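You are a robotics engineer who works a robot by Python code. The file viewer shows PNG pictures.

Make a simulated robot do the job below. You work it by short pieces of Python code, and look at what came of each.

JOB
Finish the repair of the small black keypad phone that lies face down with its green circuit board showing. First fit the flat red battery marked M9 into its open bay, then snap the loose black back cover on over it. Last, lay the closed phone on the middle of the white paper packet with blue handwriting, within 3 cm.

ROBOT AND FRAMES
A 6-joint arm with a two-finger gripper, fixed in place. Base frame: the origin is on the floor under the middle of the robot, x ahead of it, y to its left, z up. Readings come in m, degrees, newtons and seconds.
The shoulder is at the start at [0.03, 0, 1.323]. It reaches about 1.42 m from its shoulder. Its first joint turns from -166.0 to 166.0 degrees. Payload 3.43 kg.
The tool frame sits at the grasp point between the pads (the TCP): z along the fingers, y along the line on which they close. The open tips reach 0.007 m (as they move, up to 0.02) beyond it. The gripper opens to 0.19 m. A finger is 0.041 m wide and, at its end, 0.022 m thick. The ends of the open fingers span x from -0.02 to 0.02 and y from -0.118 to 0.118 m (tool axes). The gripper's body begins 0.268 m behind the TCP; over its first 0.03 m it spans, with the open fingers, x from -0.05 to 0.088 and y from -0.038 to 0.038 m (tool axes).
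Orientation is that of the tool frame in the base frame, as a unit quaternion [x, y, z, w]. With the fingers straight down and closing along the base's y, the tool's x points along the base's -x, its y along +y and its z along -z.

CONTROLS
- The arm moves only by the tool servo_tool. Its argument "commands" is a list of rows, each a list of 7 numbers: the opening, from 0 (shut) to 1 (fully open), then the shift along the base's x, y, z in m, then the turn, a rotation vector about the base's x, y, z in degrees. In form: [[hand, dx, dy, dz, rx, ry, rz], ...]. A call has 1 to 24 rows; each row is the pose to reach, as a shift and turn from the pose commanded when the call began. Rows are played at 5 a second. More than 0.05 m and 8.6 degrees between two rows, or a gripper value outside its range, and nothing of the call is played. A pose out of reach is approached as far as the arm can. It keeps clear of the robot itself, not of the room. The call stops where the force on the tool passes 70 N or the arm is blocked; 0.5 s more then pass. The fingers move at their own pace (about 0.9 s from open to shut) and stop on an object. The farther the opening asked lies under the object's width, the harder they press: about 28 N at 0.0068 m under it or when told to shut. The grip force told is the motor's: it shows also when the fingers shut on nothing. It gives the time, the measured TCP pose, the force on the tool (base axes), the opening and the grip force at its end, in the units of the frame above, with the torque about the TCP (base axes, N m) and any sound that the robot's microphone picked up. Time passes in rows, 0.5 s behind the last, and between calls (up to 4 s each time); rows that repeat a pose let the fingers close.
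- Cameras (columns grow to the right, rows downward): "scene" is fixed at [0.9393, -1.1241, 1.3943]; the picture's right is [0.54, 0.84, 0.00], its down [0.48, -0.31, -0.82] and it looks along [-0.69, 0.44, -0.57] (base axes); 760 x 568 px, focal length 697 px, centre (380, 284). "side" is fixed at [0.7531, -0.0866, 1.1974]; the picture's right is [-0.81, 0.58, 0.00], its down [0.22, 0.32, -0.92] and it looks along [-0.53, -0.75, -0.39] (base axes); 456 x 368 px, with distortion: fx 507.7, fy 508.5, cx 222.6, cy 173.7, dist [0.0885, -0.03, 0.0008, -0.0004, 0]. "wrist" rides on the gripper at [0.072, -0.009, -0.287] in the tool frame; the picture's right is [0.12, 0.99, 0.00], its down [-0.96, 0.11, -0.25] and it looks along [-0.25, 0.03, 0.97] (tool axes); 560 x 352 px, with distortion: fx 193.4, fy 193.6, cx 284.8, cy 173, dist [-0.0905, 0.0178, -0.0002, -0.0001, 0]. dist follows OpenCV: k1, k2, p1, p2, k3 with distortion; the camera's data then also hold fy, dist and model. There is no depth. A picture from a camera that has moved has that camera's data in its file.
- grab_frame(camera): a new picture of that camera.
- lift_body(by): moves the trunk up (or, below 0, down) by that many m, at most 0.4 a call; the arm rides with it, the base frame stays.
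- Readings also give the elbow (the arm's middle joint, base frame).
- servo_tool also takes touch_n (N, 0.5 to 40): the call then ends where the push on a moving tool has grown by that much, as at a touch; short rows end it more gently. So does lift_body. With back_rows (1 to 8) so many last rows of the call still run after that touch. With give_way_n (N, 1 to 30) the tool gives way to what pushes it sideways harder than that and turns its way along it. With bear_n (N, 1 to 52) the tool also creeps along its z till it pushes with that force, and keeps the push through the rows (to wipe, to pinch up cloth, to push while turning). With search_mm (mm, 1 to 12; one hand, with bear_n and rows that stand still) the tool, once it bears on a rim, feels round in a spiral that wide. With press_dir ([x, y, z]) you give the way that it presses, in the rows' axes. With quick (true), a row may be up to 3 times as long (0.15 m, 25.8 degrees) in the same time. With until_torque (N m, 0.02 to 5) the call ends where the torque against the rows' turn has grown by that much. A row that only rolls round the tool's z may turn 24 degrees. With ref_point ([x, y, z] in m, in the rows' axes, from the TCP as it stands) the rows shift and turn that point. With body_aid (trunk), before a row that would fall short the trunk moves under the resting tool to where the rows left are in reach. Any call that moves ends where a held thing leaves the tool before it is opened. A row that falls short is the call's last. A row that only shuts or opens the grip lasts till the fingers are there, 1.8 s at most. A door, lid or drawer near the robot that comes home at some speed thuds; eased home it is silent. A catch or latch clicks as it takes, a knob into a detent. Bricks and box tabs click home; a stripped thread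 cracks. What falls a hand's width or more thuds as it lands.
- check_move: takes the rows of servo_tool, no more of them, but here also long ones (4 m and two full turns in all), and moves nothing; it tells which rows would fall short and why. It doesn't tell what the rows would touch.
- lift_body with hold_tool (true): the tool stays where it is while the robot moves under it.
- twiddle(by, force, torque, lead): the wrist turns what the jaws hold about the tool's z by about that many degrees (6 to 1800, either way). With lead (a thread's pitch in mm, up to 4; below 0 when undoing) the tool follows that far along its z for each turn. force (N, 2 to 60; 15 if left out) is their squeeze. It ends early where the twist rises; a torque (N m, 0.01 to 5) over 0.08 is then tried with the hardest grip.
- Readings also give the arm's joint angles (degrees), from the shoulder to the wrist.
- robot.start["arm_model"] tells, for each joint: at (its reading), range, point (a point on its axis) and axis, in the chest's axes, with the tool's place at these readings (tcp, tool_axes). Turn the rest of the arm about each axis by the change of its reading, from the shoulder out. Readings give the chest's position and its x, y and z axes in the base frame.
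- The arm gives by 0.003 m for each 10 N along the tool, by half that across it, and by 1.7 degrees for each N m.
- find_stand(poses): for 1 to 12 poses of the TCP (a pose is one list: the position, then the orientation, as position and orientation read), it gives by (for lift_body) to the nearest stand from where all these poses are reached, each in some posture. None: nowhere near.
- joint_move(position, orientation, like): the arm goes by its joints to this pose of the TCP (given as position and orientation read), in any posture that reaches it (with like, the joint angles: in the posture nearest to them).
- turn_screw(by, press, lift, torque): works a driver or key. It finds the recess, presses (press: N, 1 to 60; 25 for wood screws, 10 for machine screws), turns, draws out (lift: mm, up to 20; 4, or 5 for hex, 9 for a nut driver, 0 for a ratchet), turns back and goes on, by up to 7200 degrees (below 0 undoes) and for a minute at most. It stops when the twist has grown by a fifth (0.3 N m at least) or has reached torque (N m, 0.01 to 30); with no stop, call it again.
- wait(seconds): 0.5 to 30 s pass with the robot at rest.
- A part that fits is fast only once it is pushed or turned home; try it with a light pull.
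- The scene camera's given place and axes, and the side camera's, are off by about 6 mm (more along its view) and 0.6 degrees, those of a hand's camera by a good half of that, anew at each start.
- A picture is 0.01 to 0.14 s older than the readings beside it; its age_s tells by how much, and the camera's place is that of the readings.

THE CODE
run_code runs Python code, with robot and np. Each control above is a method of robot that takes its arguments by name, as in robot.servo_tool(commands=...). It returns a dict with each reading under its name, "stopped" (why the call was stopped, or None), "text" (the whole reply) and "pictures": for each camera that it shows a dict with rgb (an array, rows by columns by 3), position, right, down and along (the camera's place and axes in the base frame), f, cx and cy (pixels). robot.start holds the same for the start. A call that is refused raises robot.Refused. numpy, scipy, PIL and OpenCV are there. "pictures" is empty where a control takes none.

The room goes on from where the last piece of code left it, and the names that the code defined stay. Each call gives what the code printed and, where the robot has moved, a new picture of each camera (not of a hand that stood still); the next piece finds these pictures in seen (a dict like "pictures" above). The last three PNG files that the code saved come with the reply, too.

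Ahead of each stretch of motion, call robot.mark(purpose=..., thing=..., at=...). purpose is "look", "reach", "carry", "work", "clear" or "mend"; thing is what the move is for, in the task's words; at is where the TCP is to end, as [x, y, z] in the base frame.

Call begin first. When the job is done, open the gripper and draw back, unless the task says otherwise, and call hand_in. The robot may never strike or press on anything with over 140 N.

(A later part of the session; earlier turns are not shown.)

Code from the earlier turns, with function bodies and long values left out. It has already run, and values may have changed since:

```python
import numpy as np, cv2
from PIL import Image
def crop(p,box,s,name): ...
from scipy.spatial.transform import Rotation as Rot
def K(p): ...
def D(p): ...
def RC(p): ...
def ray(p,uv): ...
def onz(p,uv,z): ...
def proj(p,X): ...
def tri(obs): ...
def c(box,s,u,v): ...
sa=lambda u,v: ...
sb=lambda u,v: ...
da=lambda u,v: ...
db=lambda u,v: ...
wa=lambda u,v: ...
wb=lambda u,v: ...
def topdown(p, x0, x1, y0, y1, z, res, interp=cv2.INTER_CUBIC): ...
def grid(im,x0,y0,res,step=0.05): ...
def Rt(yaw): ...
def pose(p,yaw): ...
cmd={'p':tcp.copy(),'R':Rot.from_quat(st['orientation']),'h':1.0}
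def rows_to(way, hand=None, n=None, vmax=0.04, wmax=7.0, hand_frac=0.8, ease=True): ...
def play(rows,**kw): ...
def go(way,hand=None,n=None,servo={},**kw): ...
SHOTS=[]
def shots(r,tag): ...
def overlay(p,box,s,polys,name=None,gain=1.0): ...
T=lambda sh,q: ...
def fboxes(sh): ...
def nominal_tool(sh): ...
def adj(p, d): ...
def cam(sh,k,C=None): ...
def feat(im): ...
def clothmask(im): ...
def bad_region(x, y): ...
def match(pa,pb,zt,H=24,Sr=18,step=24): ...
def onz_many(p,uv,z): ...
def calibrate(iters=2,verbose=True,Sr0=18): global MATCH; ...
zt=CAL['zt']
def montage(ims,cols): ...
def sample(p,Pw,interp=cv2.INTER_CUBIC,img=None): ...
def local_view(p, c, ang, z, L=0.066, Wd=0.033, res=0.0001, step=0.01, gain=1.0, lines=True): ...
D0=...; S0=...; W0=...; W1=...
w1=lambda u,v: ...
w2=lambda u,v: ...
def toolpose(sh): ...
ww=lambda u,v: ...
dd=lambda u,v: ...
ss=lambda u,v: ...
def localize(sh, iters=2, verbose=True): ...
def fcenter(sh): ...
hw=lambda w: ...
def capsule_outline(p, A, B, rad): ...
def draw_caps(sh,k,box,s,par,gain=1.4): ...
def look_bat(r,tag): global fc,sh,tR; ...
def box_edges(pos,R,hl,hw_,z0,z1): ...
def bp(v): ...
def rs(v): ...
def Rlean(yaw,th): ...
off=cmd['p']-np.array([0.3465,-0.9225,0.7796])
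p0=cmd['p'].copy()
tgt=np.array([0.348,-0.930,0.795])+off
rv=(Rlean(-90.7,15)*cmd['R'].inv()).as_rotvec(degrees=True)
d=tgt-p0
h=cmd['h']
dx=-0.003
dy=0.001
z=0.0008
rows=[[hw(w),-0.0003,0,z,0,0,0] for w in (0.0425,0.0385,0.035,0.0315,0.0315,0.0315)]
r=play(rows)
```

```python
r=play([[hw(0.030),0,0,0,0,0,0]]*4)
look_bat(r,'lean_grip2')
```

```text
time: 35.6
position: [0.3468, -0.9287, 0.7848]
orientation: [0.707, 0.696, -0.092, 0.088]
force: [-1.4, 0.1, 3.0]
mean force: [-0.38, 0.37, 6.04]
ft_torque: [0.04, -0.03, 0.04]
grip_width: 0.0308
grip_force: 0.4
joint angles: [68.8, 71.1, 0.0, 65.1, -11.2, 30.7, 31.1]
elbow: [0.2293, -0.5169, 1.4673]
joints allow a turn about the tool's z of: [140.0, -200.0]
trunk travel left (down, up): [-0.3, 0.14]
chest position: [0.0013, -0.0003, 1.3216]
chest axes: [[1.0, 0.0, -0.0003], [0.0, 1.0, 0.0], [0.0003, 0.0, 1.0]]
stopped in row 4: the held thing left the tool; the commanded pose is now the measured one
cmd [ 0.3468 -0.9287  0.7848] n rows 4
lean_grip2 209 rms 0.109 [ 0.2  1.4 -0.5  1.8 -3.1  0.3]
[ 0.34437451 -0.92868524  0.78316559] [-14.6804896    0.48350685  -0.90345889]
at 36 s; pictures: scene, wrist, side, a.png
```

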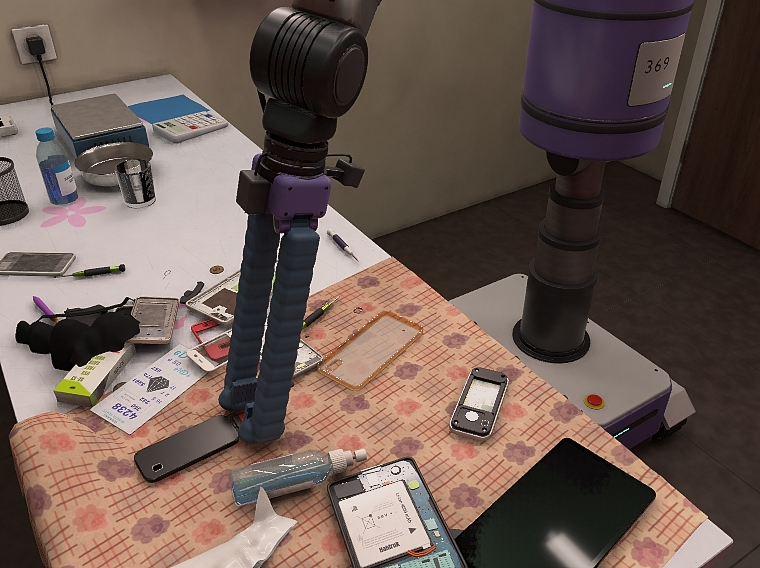

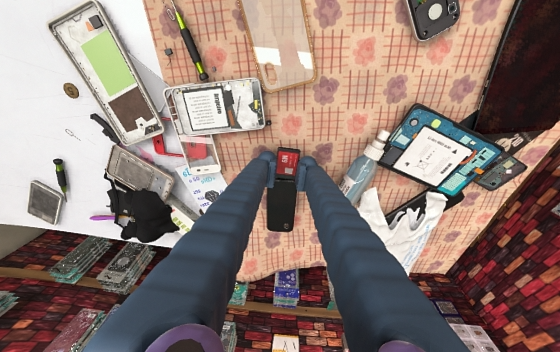

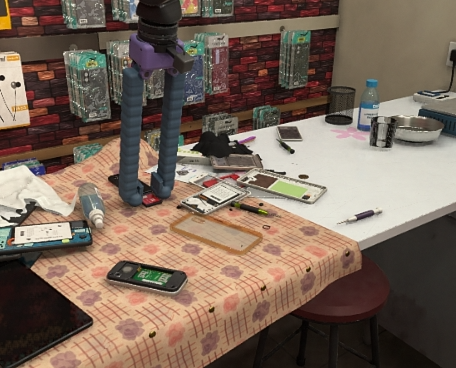

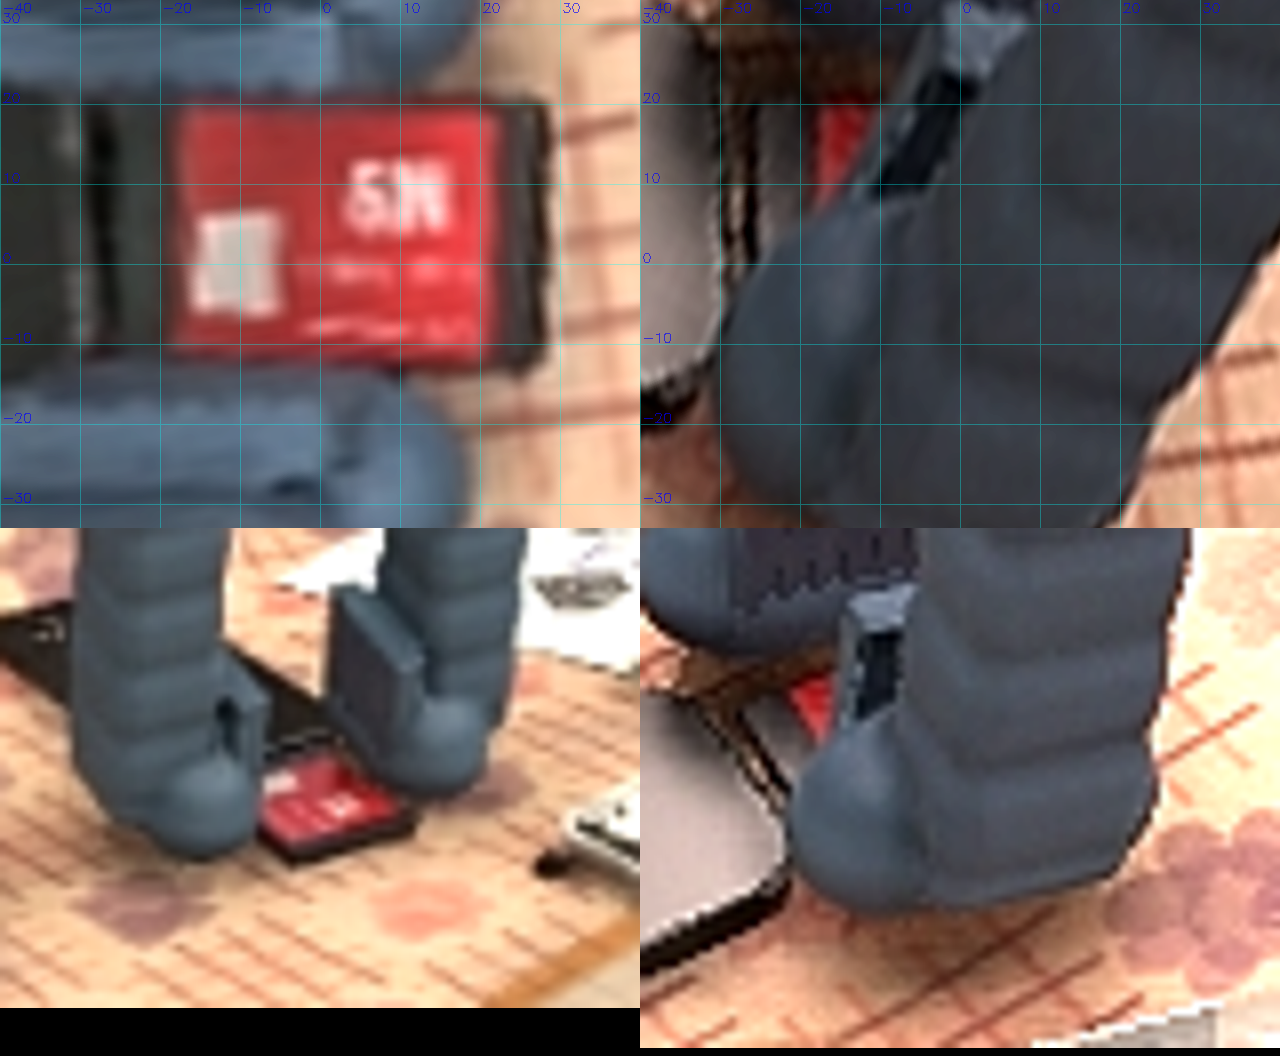

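```python
r=play([[hw(0.0308),0,0,-0.0004,0,0,0]]+[[hw(0.027),0,0,-0.0004,0,0,0]]*3)
look_bat(r,'lean_grip3')
```

```text
time: 36.6
position: [0.3467, -0.9292, 0.7849]
orientation: [0.707, 0.695, -0.093, 0.087]
force: [0.2, -0.1, 3.3]
mean force: [0.35, 0.65, 3.09]
ft_torque: [0.03, -0.02, 0.01]
grip_width: 0.03
grip_force: 9.9
joint angles: [68.8, 71.1, 0.0, 64.9, -11.1, 30.9, 31.0]
elbow: [0.2293, -0.5169, 1.4673]
joints allow a turn about the tool's z of: [140.0, -200.0]
trunk travel left (down, up): [-0.3, 0.14]
chest position: [0.0015, -0.0003, 1.3216]
chest axes: [[1.0, 0.0, -0.0004], [0.0, 1.0, 0.0], [0.0004, 0.0, 1.0]]
cmd [ 0.3468 -0.9287  0.7844] n rows 4
lean_grip3 208 rms 0.089 [-0.7  2.7  0.1  1.8 -2.1 -2.1]
[ 0.34428315 -0.9292146   0.78325776] [-14.62669917   0.51151191  -0.92247978]
at 37 s; pictures: scene, wrist, side, a.png
```

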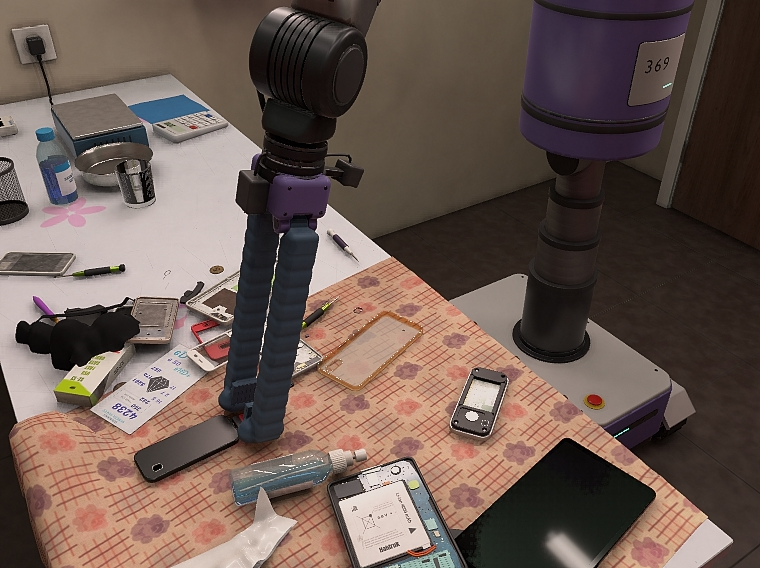

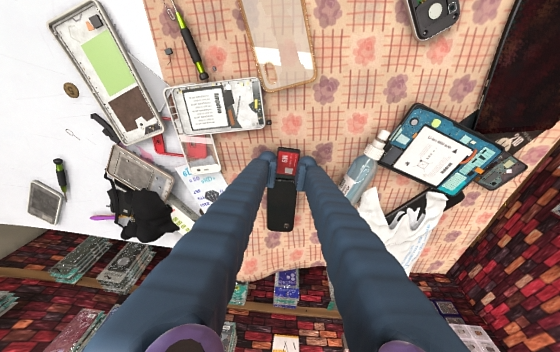

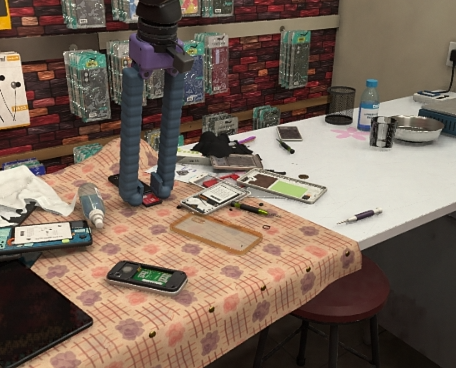

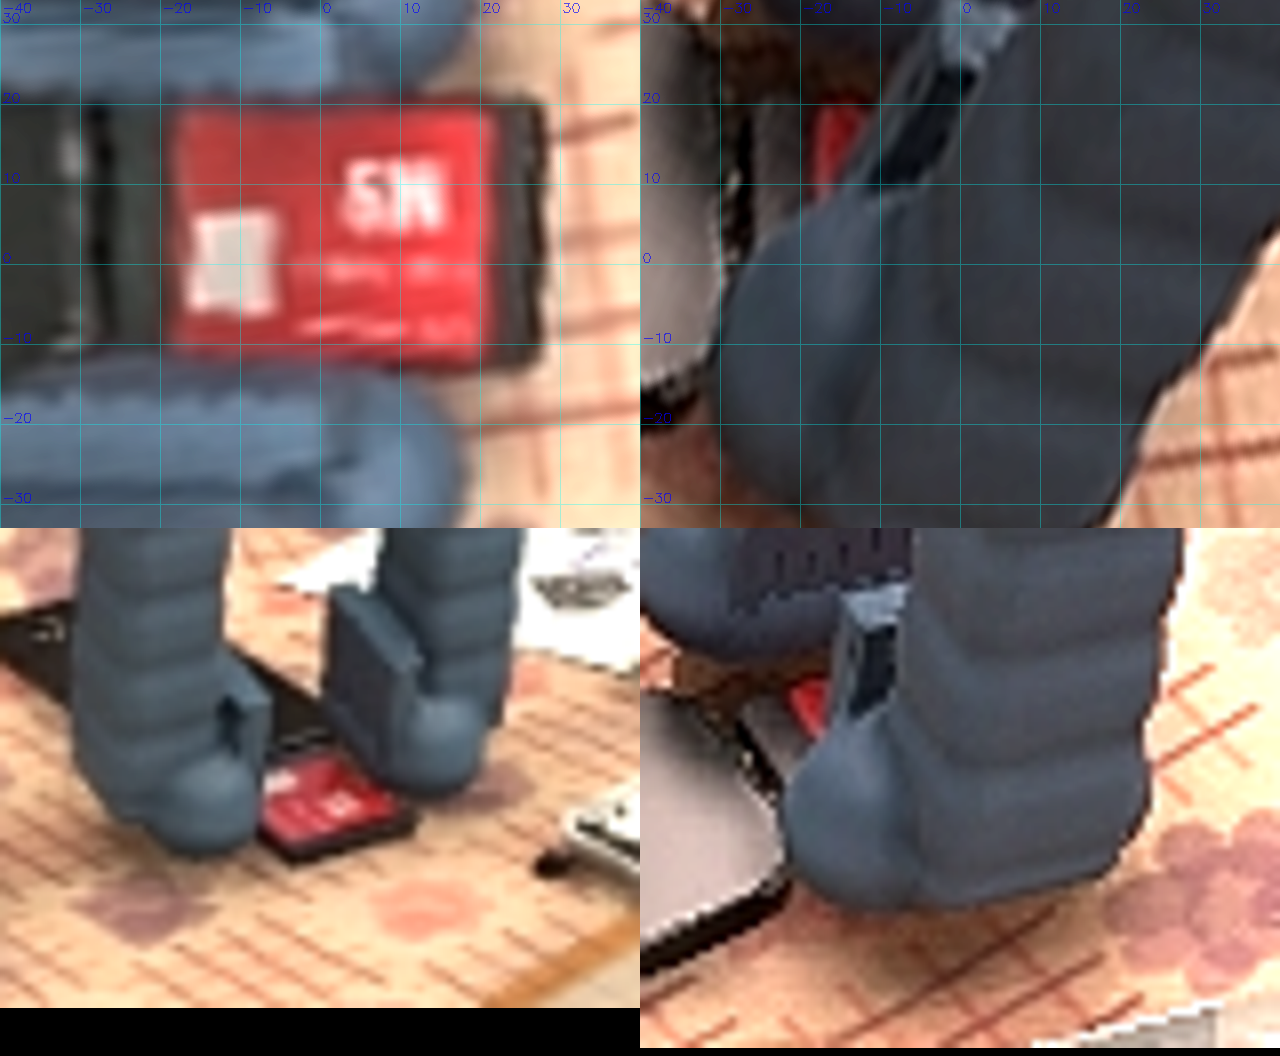

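```python
robot.mark(purpose='carry',thing='flat red battery marked M9',at=[0.472,-0.675,0.795])
h=cmd['h']
r=play([[h,0,0.0,0.002,0,0,0],[h,0,0.0005,0.006,0,0,0],[h,0,0.002,0.012,0,0,0],[h,0,0.004,0.018,0,0,0]])
shots(r,'lift_bat'); sh=SHOTS[-1]; localize(sh); fc,tR=fcenter(sh); print(fc,(tR*Rt(-90).inv()).as_rotvec(degrees=True))
Image.fromarray(montage([overlay(cam(s,'wrist'),(260,138,315,193),11,[],None,1.3) for s in SHOTS[-2:]]+[overlay(cam(sh,'side'),(110,160,185,220),8,[],None,1.3),overlay(cam(sh,'scene'),(220,390,295,455),8,[],None,1.8)],2)).save('a.png')
```

```text
time: 37.8
position: [0.3453, -0.9282, 0.7891]
orientation: [0.706, 0.696, -0.094, 0.089]
force: [0.8, 0.5, -0.3]
ft_torque: [-0.11, -0.02, 0.0]
grip_width: 0.0296
grip_force: 0.1
joint angles: [68.8, 70.4, 0.0, 65.9, -11.3, 30.6, 31.2]
elbow: [0.2285, -0.5149, 1.4695]
joints allow a turn about the tool's z of: [140.0, -200.0]
trunk travel left (down, up): [-0.3, 0.14]
chest position: [0.0017, -0.0001, 1.3216]
chest axes: [[1.0, 0.0, -0.0006], [0.0, 1.0, -0.0002], [0.0006, 0.0002, 1.0]]
stopped in row 4: the held thing left the tool; the commanded pose is now the measured one
cmd [ 0.3453 -0.9282  0.7891] n rows 4
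lift_bat 214 rms 0.118 [ 0.5  1.4  1.   2.1 -1.4 -0.2]
[ 0.34413006 -0.92729704  0.78819823] [-14.71328639   0.52756114  -0.90047955]
at 38 s; pictures: scene, wrist, side, a.png
```

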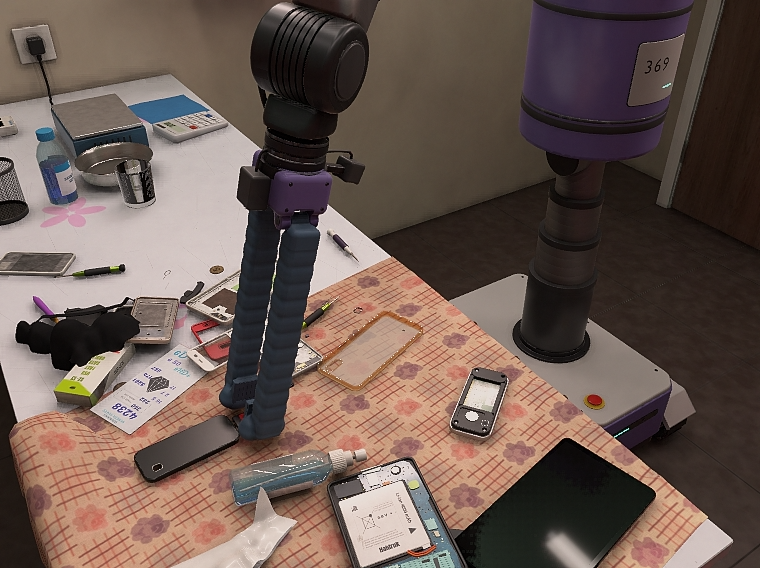

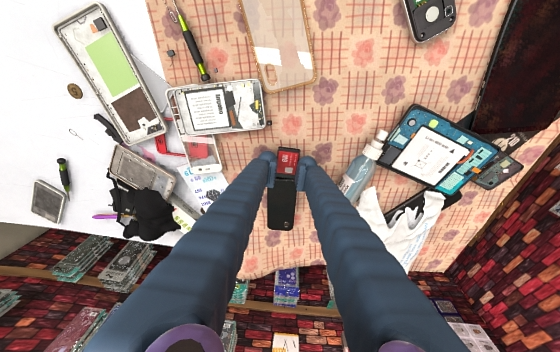

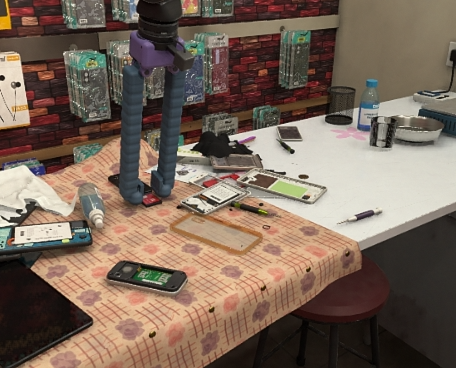

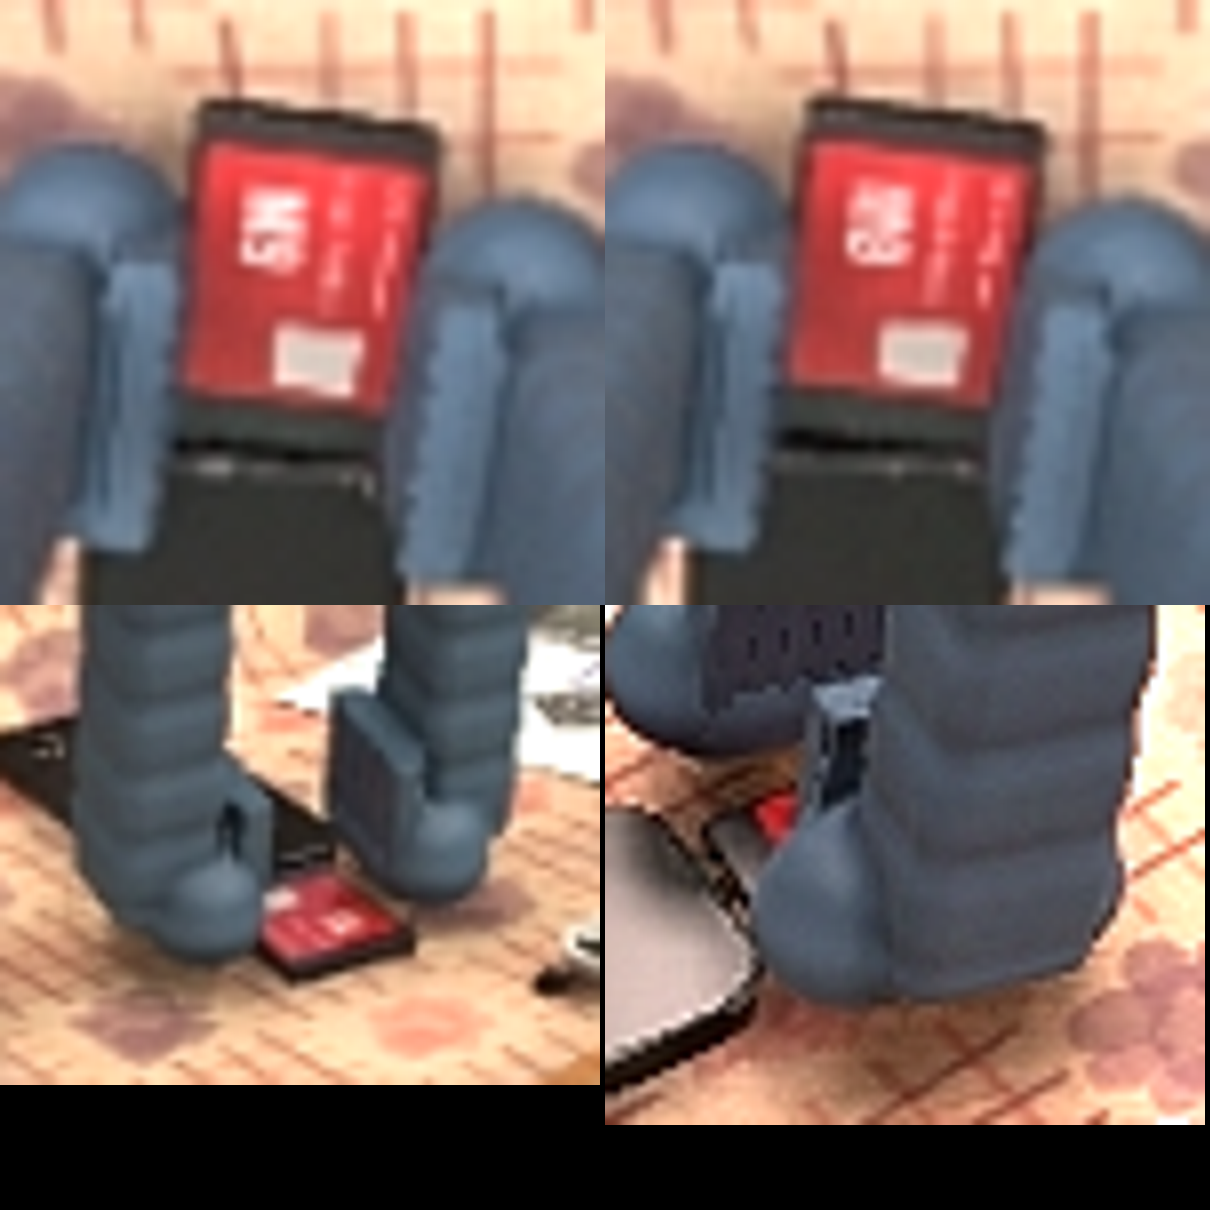

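```python
robot.mark(purpose='mend',thing='flat red battery marked M9',at=[0.346,-0.932,0.794])
dx,dy,ry=0.0004,-0.003,-0.25; zb=-0.0060
def row(w,z,f=1): return [hw(w),dx*f,dy*f,z,0,ry*f,0]
rows=[row(0.0385,0,0.3),row(0.0385,-0.001,1),row(0.0385,-0.004),row(0.0385,zb),row(0.0385,zb),row(0.035,zb),row(0.0315,zb),row(0.0315,zb),row(0.0255,zb),row(0.0255,zb),
      row(0.0255,zb+0.001),row(0.0255,zb+0.0025),row(0.0255,zb+0.005),row(0.0255,zb+0.008),row(0.0255,zb+0.011)]
r=play(rows)
def look2(r,tag):
    global sh,fc,tR
    shots(r,tag); sh=SHOTS[-1]; localize(sh); fc,tR=fcenter(sh); print(fc,(tR*Rt(-90).inv()).as_rotvec(degrees=True))
    Image.fromarray(montage([overlay(cam(sh,'wrist'),(260,138,315,193),11,[],None,1.3),local_view(cam(sh,'wrist'),(0.3485,-0.924),90,zt+0.0055,L=0.04,Wd=0.033,res=0.000125,gain=1.3),overlay(cam(sh,'side'),(110,160,185,220),8,[],None,1.3),overlay(cam(sh,'scene'),(220,390,295,455),8,[],None,1.8)],2)).save('a.png')
look2(r,'lift_bat2')
```

```text
time: 41.6
position: [0.3455, -0.9308, 0.7879]
orientation: [0.707, 0.695, -0.094, 0.091]
force: [0.0, 0.0, 0.2]
ft_torque: [0.02, 0.0, 0.02]
grip_width: 0.025
grip_force: 0.1
joint angles: [68.9, 70.5, 0.0, 66.0, -11.0, 30.0, 30.9]
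elbow: [0.2269, -0.5152, 1.4738]
joints allow a turn about the tool's z of: [140.0, -200.0]
trunk travel left (down, up): [-0.3, 0.14]
chest position: [0.0016, -0.0005, 1.3216]
chest axes: [[1.0, 0.0, -0.0005], [0.0, 1.0, 0.0001], [0.0005, -0.0001, 1.0]]
stopped in row 15: the held thing left the tool; the commanded pose is now the measured one
cmd [ 0.3455 -0.9308  0.7879] n rows 15
lift_bat2 208 rms 0.11 [-0.9  2.   0.7  2.4 -2.5  0.3]
[ 0.34325348 -0.92890797  0.78693679] [-14.95999916   0.21279624  -0.93044374]
at 42 s; pictures: scene, wrist, side, a.png
```

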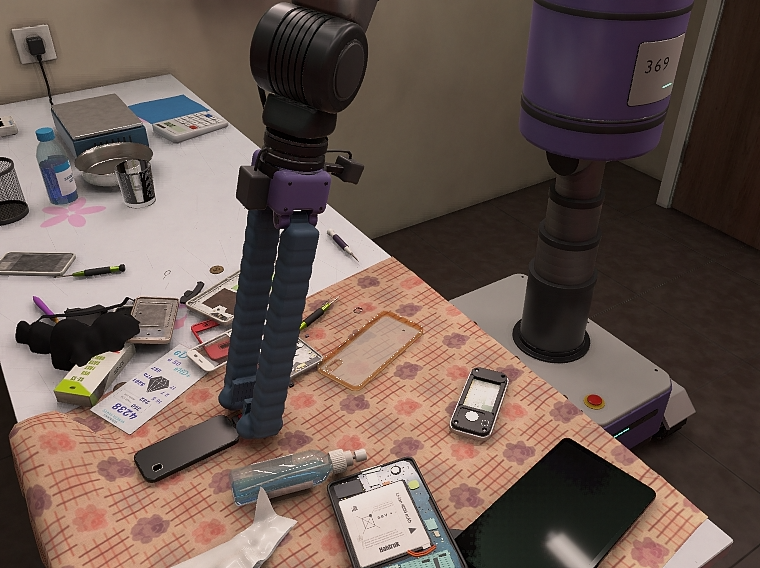

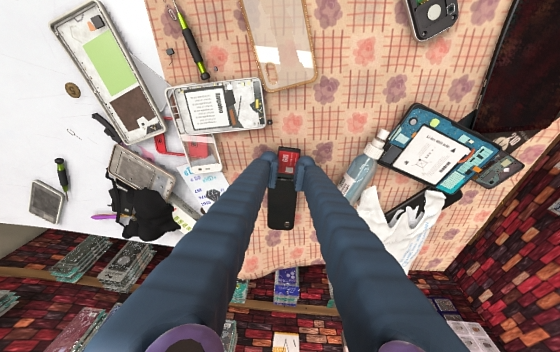

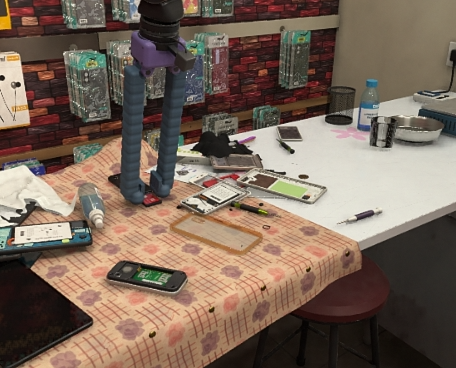

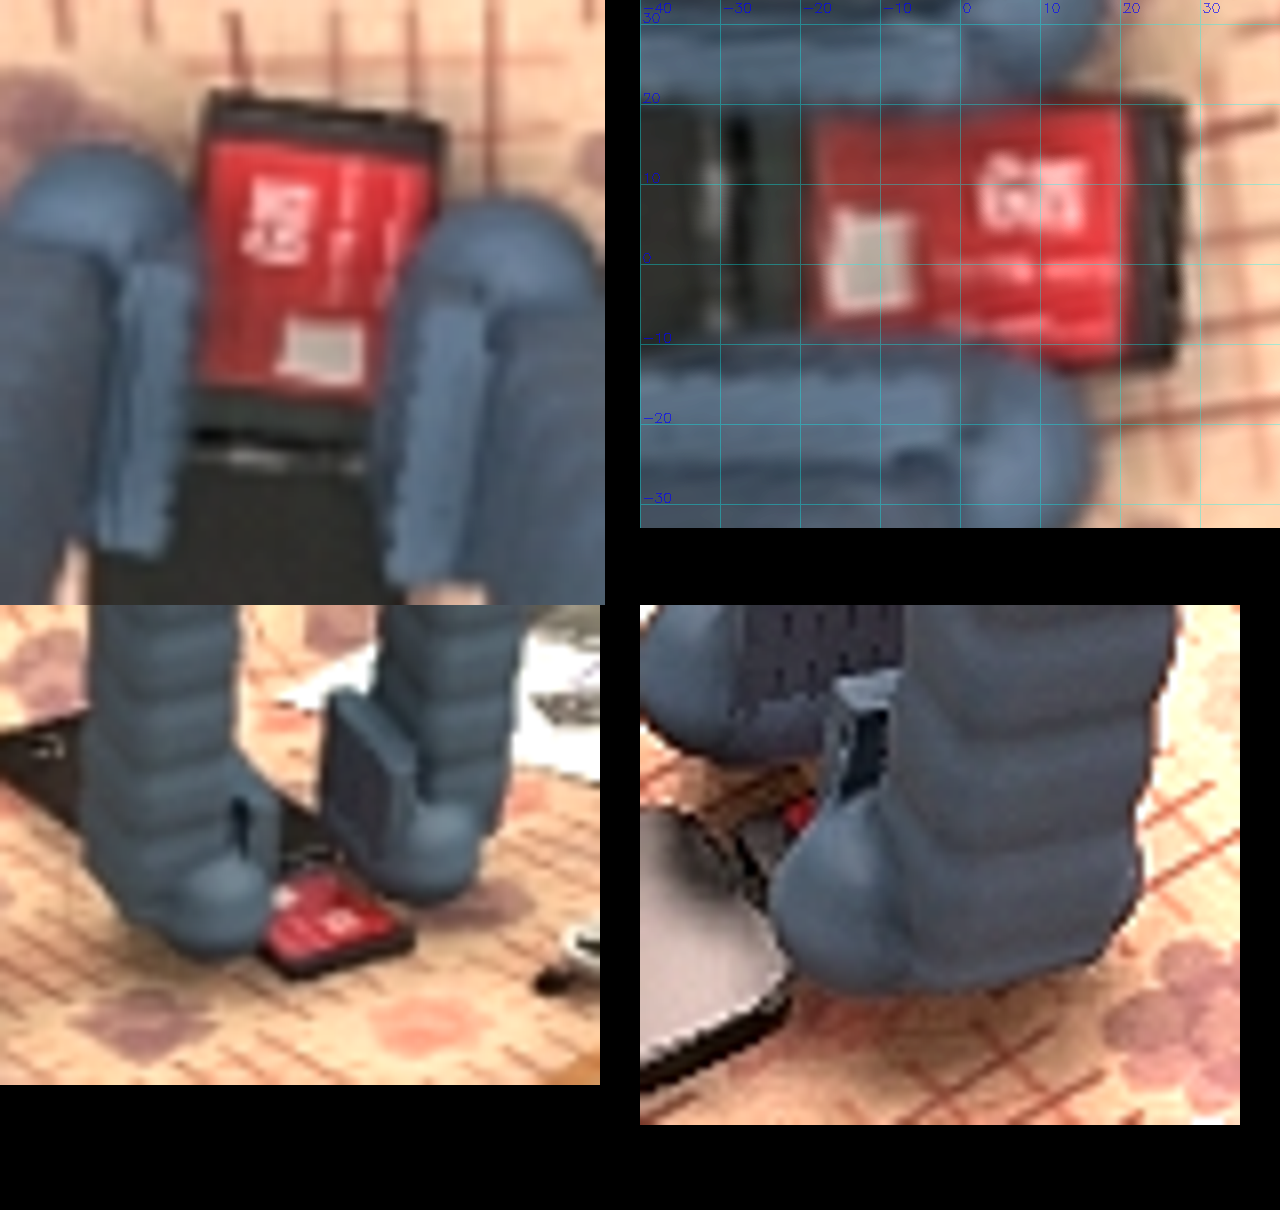

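```python
tags={s['tag']:s for s in SHOTS}; print(list(tags))
def tool_plane_view(sh,k,side,yoff=0.0015,res=0.0001):
    fc,tR=fcenter(sh); us=np.arange(-0.035,0.035,res); zs=np.arange(-0.04,0.025,res)
    Q=np.stack(np.broadcast_arrays(us[None,:],side*(sh['w']/2+yoff),zs[:,None]),-1)
    im=np.clip(sample(cam(sh,k),fc+Q@tR.as_matrix().T).astype(float)*2.0,0,255).astype(np.uint8)
    for z in np.arange(-0.03,0.021,0.01):
        y=int((z+0.04)/res); cv2.line(im,(0,y),(25,y),(255,255,0),1); cv2.putText(im,'%d'%round(z*1000),(28,y+4),0,0.45,(255,255,0),1)
    for u in np.arange(-0.03,0.031,0.01):
        x=int((u+0.035)/res); cv2.line(im,(x,0),(x,20),(255,255,0),1); cv2.putText(im,'%d'%round(u*1000),(x-8,34),0,0.45,(255,255,0),1)
    return im
Image.fromarray(montage([tool_plane_view(tags['lean_hover'],'scene',-1),tool_plane_view(tags['hover_bat'],'scene',-1),tool_plane_view(tags['mid'],'side',-1),tool_plane_view(tags['start'],'side',-1)],2)).save('a.png')
```

```text
['start', 'mid', 'hover_bat', 'touch_table', 'grip_bat', 'grip_bat2', 'touch2', 'grip_bat3', 'grip_bat4', 'grip_bat5', 'grip_bat6', 'grip_bat7', 'lean_hover', 'lean_touch', 'lean_grip1', 'lean_grip2', 'lean_grip3', 'lift_bat', 'lift_bat2']
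at 42 s; pictures: a.png
```

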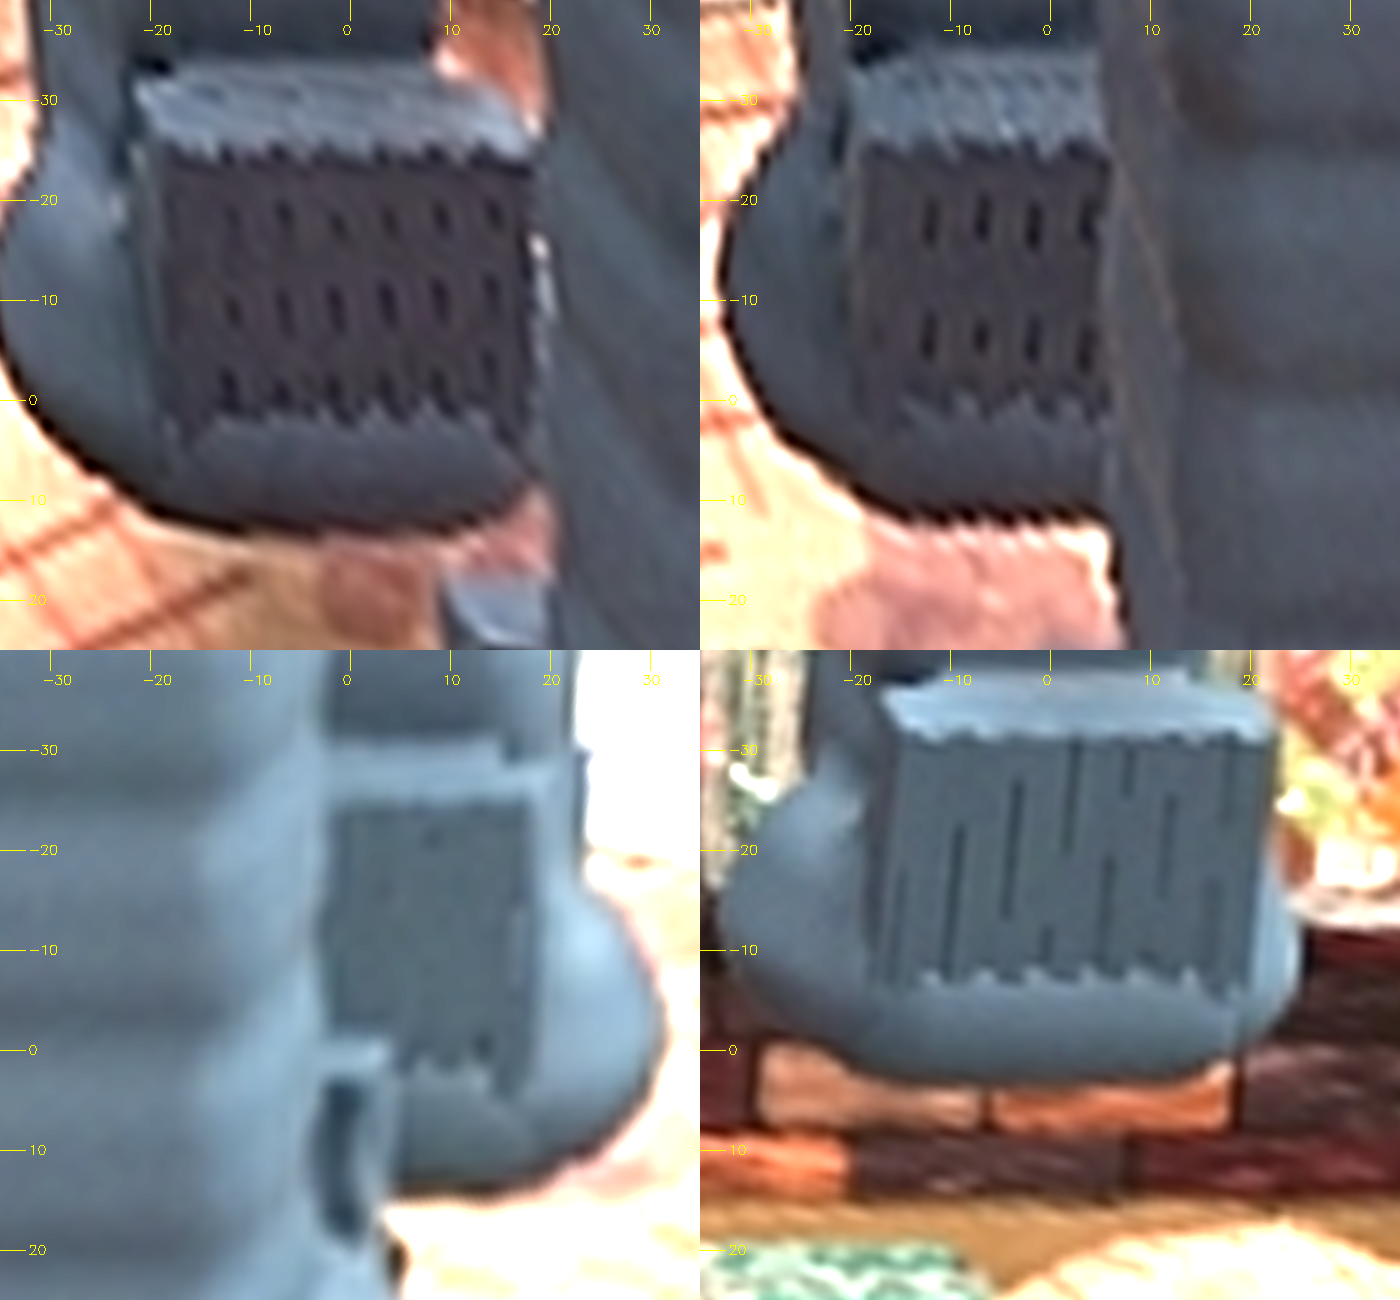

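```python
ims=[grid(topdown(p,0.28,0.50,-0.62,-0.53,zt,0.00025),0.28,-0.62,0.00025,0.01) for p in (S0,W0,W1,D0)]
Image.fromarray(montage(ims,4)).save('a.png')
Image.fromarray(grid(topdown(S0,0.24,0.56,-0.98,-0.53,zt+0.004,0.0004),0.24,-0.98,0.0004,0.02)).save('b.png')
overlay(D0,(130,230,400,368),5,[(np.array([[0.1,y,zt],[0.6,y,zt]]),(255,255,0),False) for y in(-0.58,-0.57,-0.56)],'c.png')
```

```text
at 42 s; pictures: a.png, b.png, c.png
```

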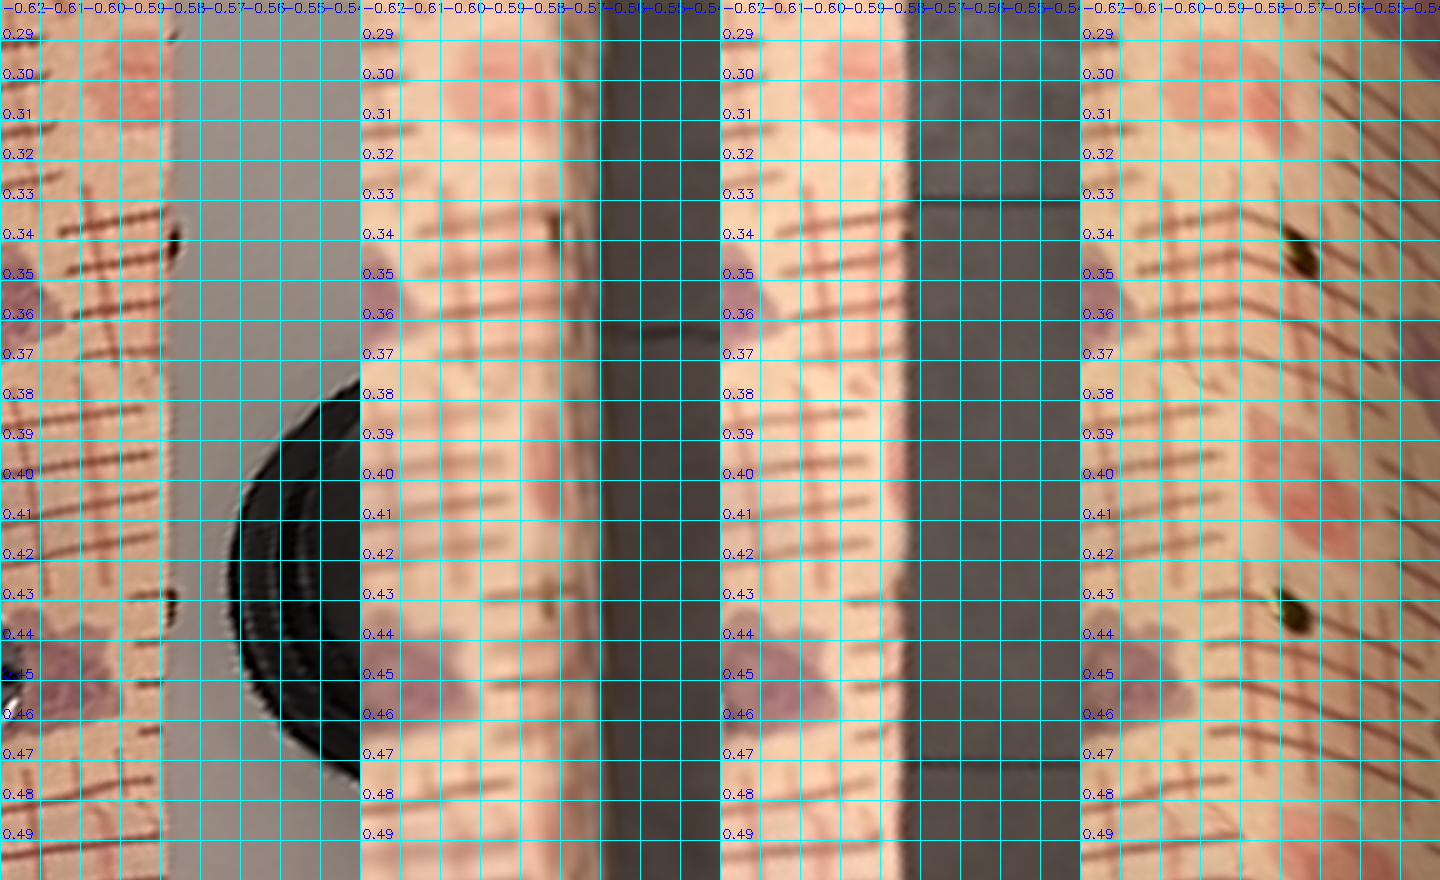

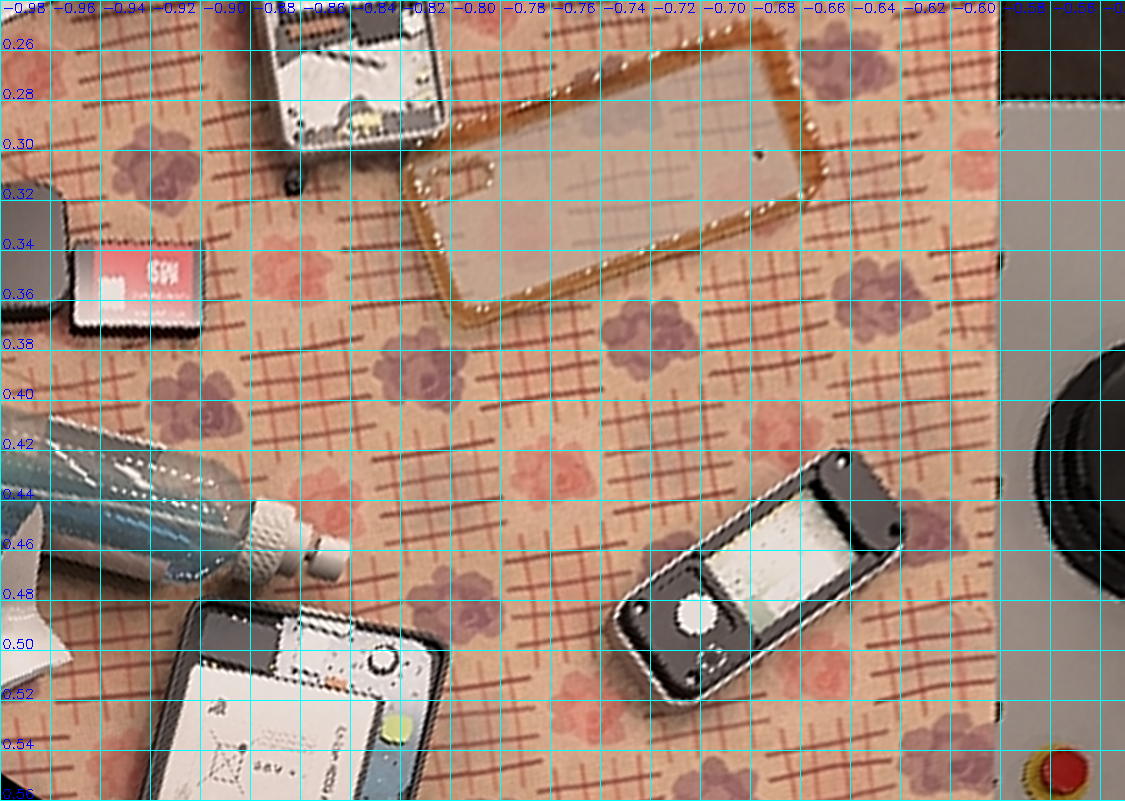

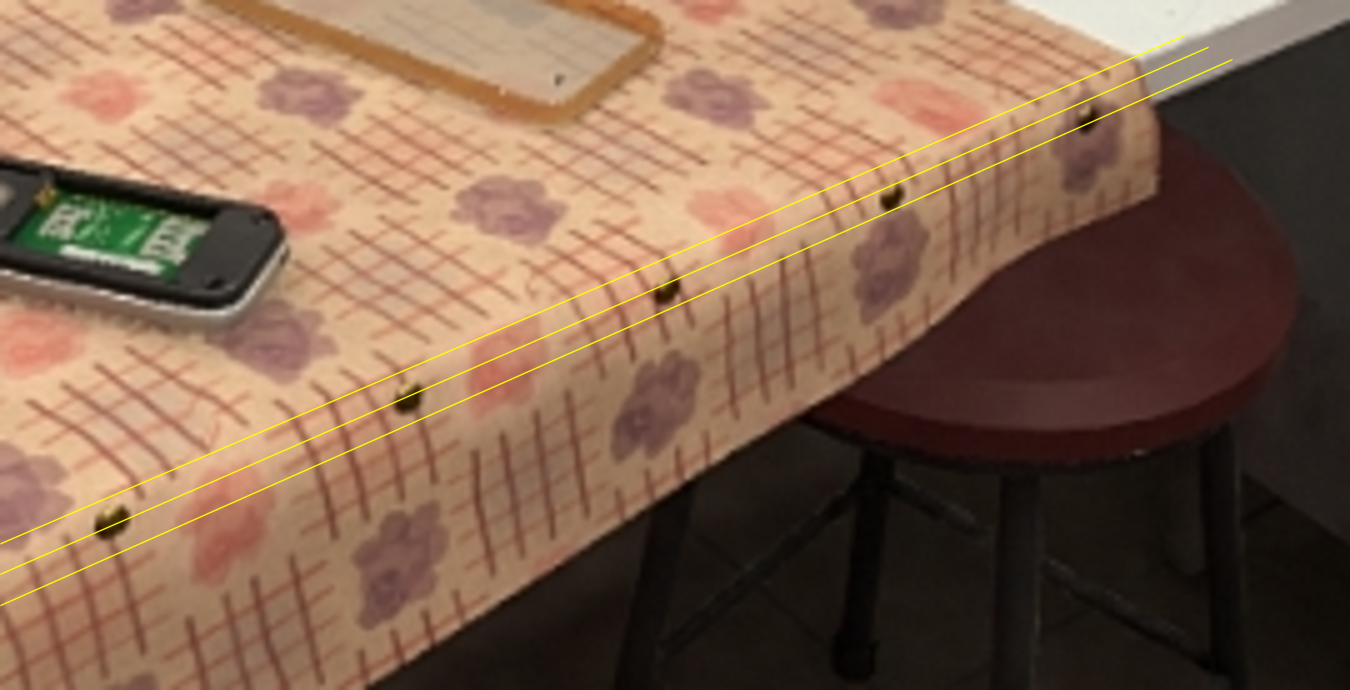

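```python
def sync():
    # take the hand camera's localisation as the commanded pose (valid in free air)
    cmd['p']=fc.copy(); cmd['R']=tR
sync()
robot.mark(purpose='reach',thing='flat red battery marked M9',at=[0.3465,-0.928,0.785])
Rv=Rt(-90.8); rv=(Rv*cmd['R'].inv()).as_rotvec(degrees=True); d=np.array([0.3445,-0.926,0.7843])-cmd['p']
rows=[[hw(0.025),0,0,0.004,*(rv*0.1)],[hw(0.015),*(d[:2]*0.4),0.0065,*(rv*0.45)],[0,*(d[:2]*0.8),0.006,*(rv*0.85)],[0,*d[:2],0.003,*rv],[0,*d[:2],0.0,*rv],[0,*d,*rv],[0,*d,*rv]]
r=play([[float(x) for x in q] for q in rows])
if not r['stopped'] and 2<r['force'][2]<12:
    robot.mark(purpose='carry',thing='flat red battery marked M9',at=[0.372,-0.596,0.785])
    r=go([([0.356,-0.90,0.7843],Rv),([0.386,-0.858,0.7843],Rv)],vmax=0.012)
shots(r,'drag1'); sh=SHOTS[-1]; localize(sh); fc,tR=fcenter(sh); print(fc,(tR*Rt(-90).inv()).as_rotvec(degrees=True))
Image.fromarray(montage([local_view(cam(sh,k),fc,90,zt+0.0055,L=0.045,Wd=0.04,res=0.000125,gain=1.3) for k in('wrist','scene','side')],2)).save('a.png')
```

```text
time: 43.2
position: [0.3477, -0.9264, 0.7858]
orientation: [0.714, 0.7, 0.0, 0.003]
force: [0.0, -0.1, 1.1]
ft_torque: [0.01, 0.01, 0.02]
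grip_width: 0.0
grip_force: 25.1
joint angles: [71.2, 83.0, 0.0, 32.7, 0.1, 64.1, 19.7]
elbow: [0.2156, -0.5425, 1.3485]
joints allow a turn about the tool's z of: [150.0, -190.0]
trunk travel left (down, up): [-0.3, 0.14]
chest position: [0.0016, -0.0004, 1.3216]
chest axes: [[1.0, 0.0, -0.0005], [0.0, 1.0, 0.0001], [0.0005, -0.0001, 1.0]]
cmd [ 0.3445 -0.926   0.7843] n rows 7
drag1 247 rms 0.09 [ 0.2  1.8 -0.   1.  -0.5  0.1]
[ 0.34443558 -0.92632603  0.78558361] [-0.16015715 -0.13555166 -0.99861511]
at 43 s; pictures: scene, wrist, side, a.png
```

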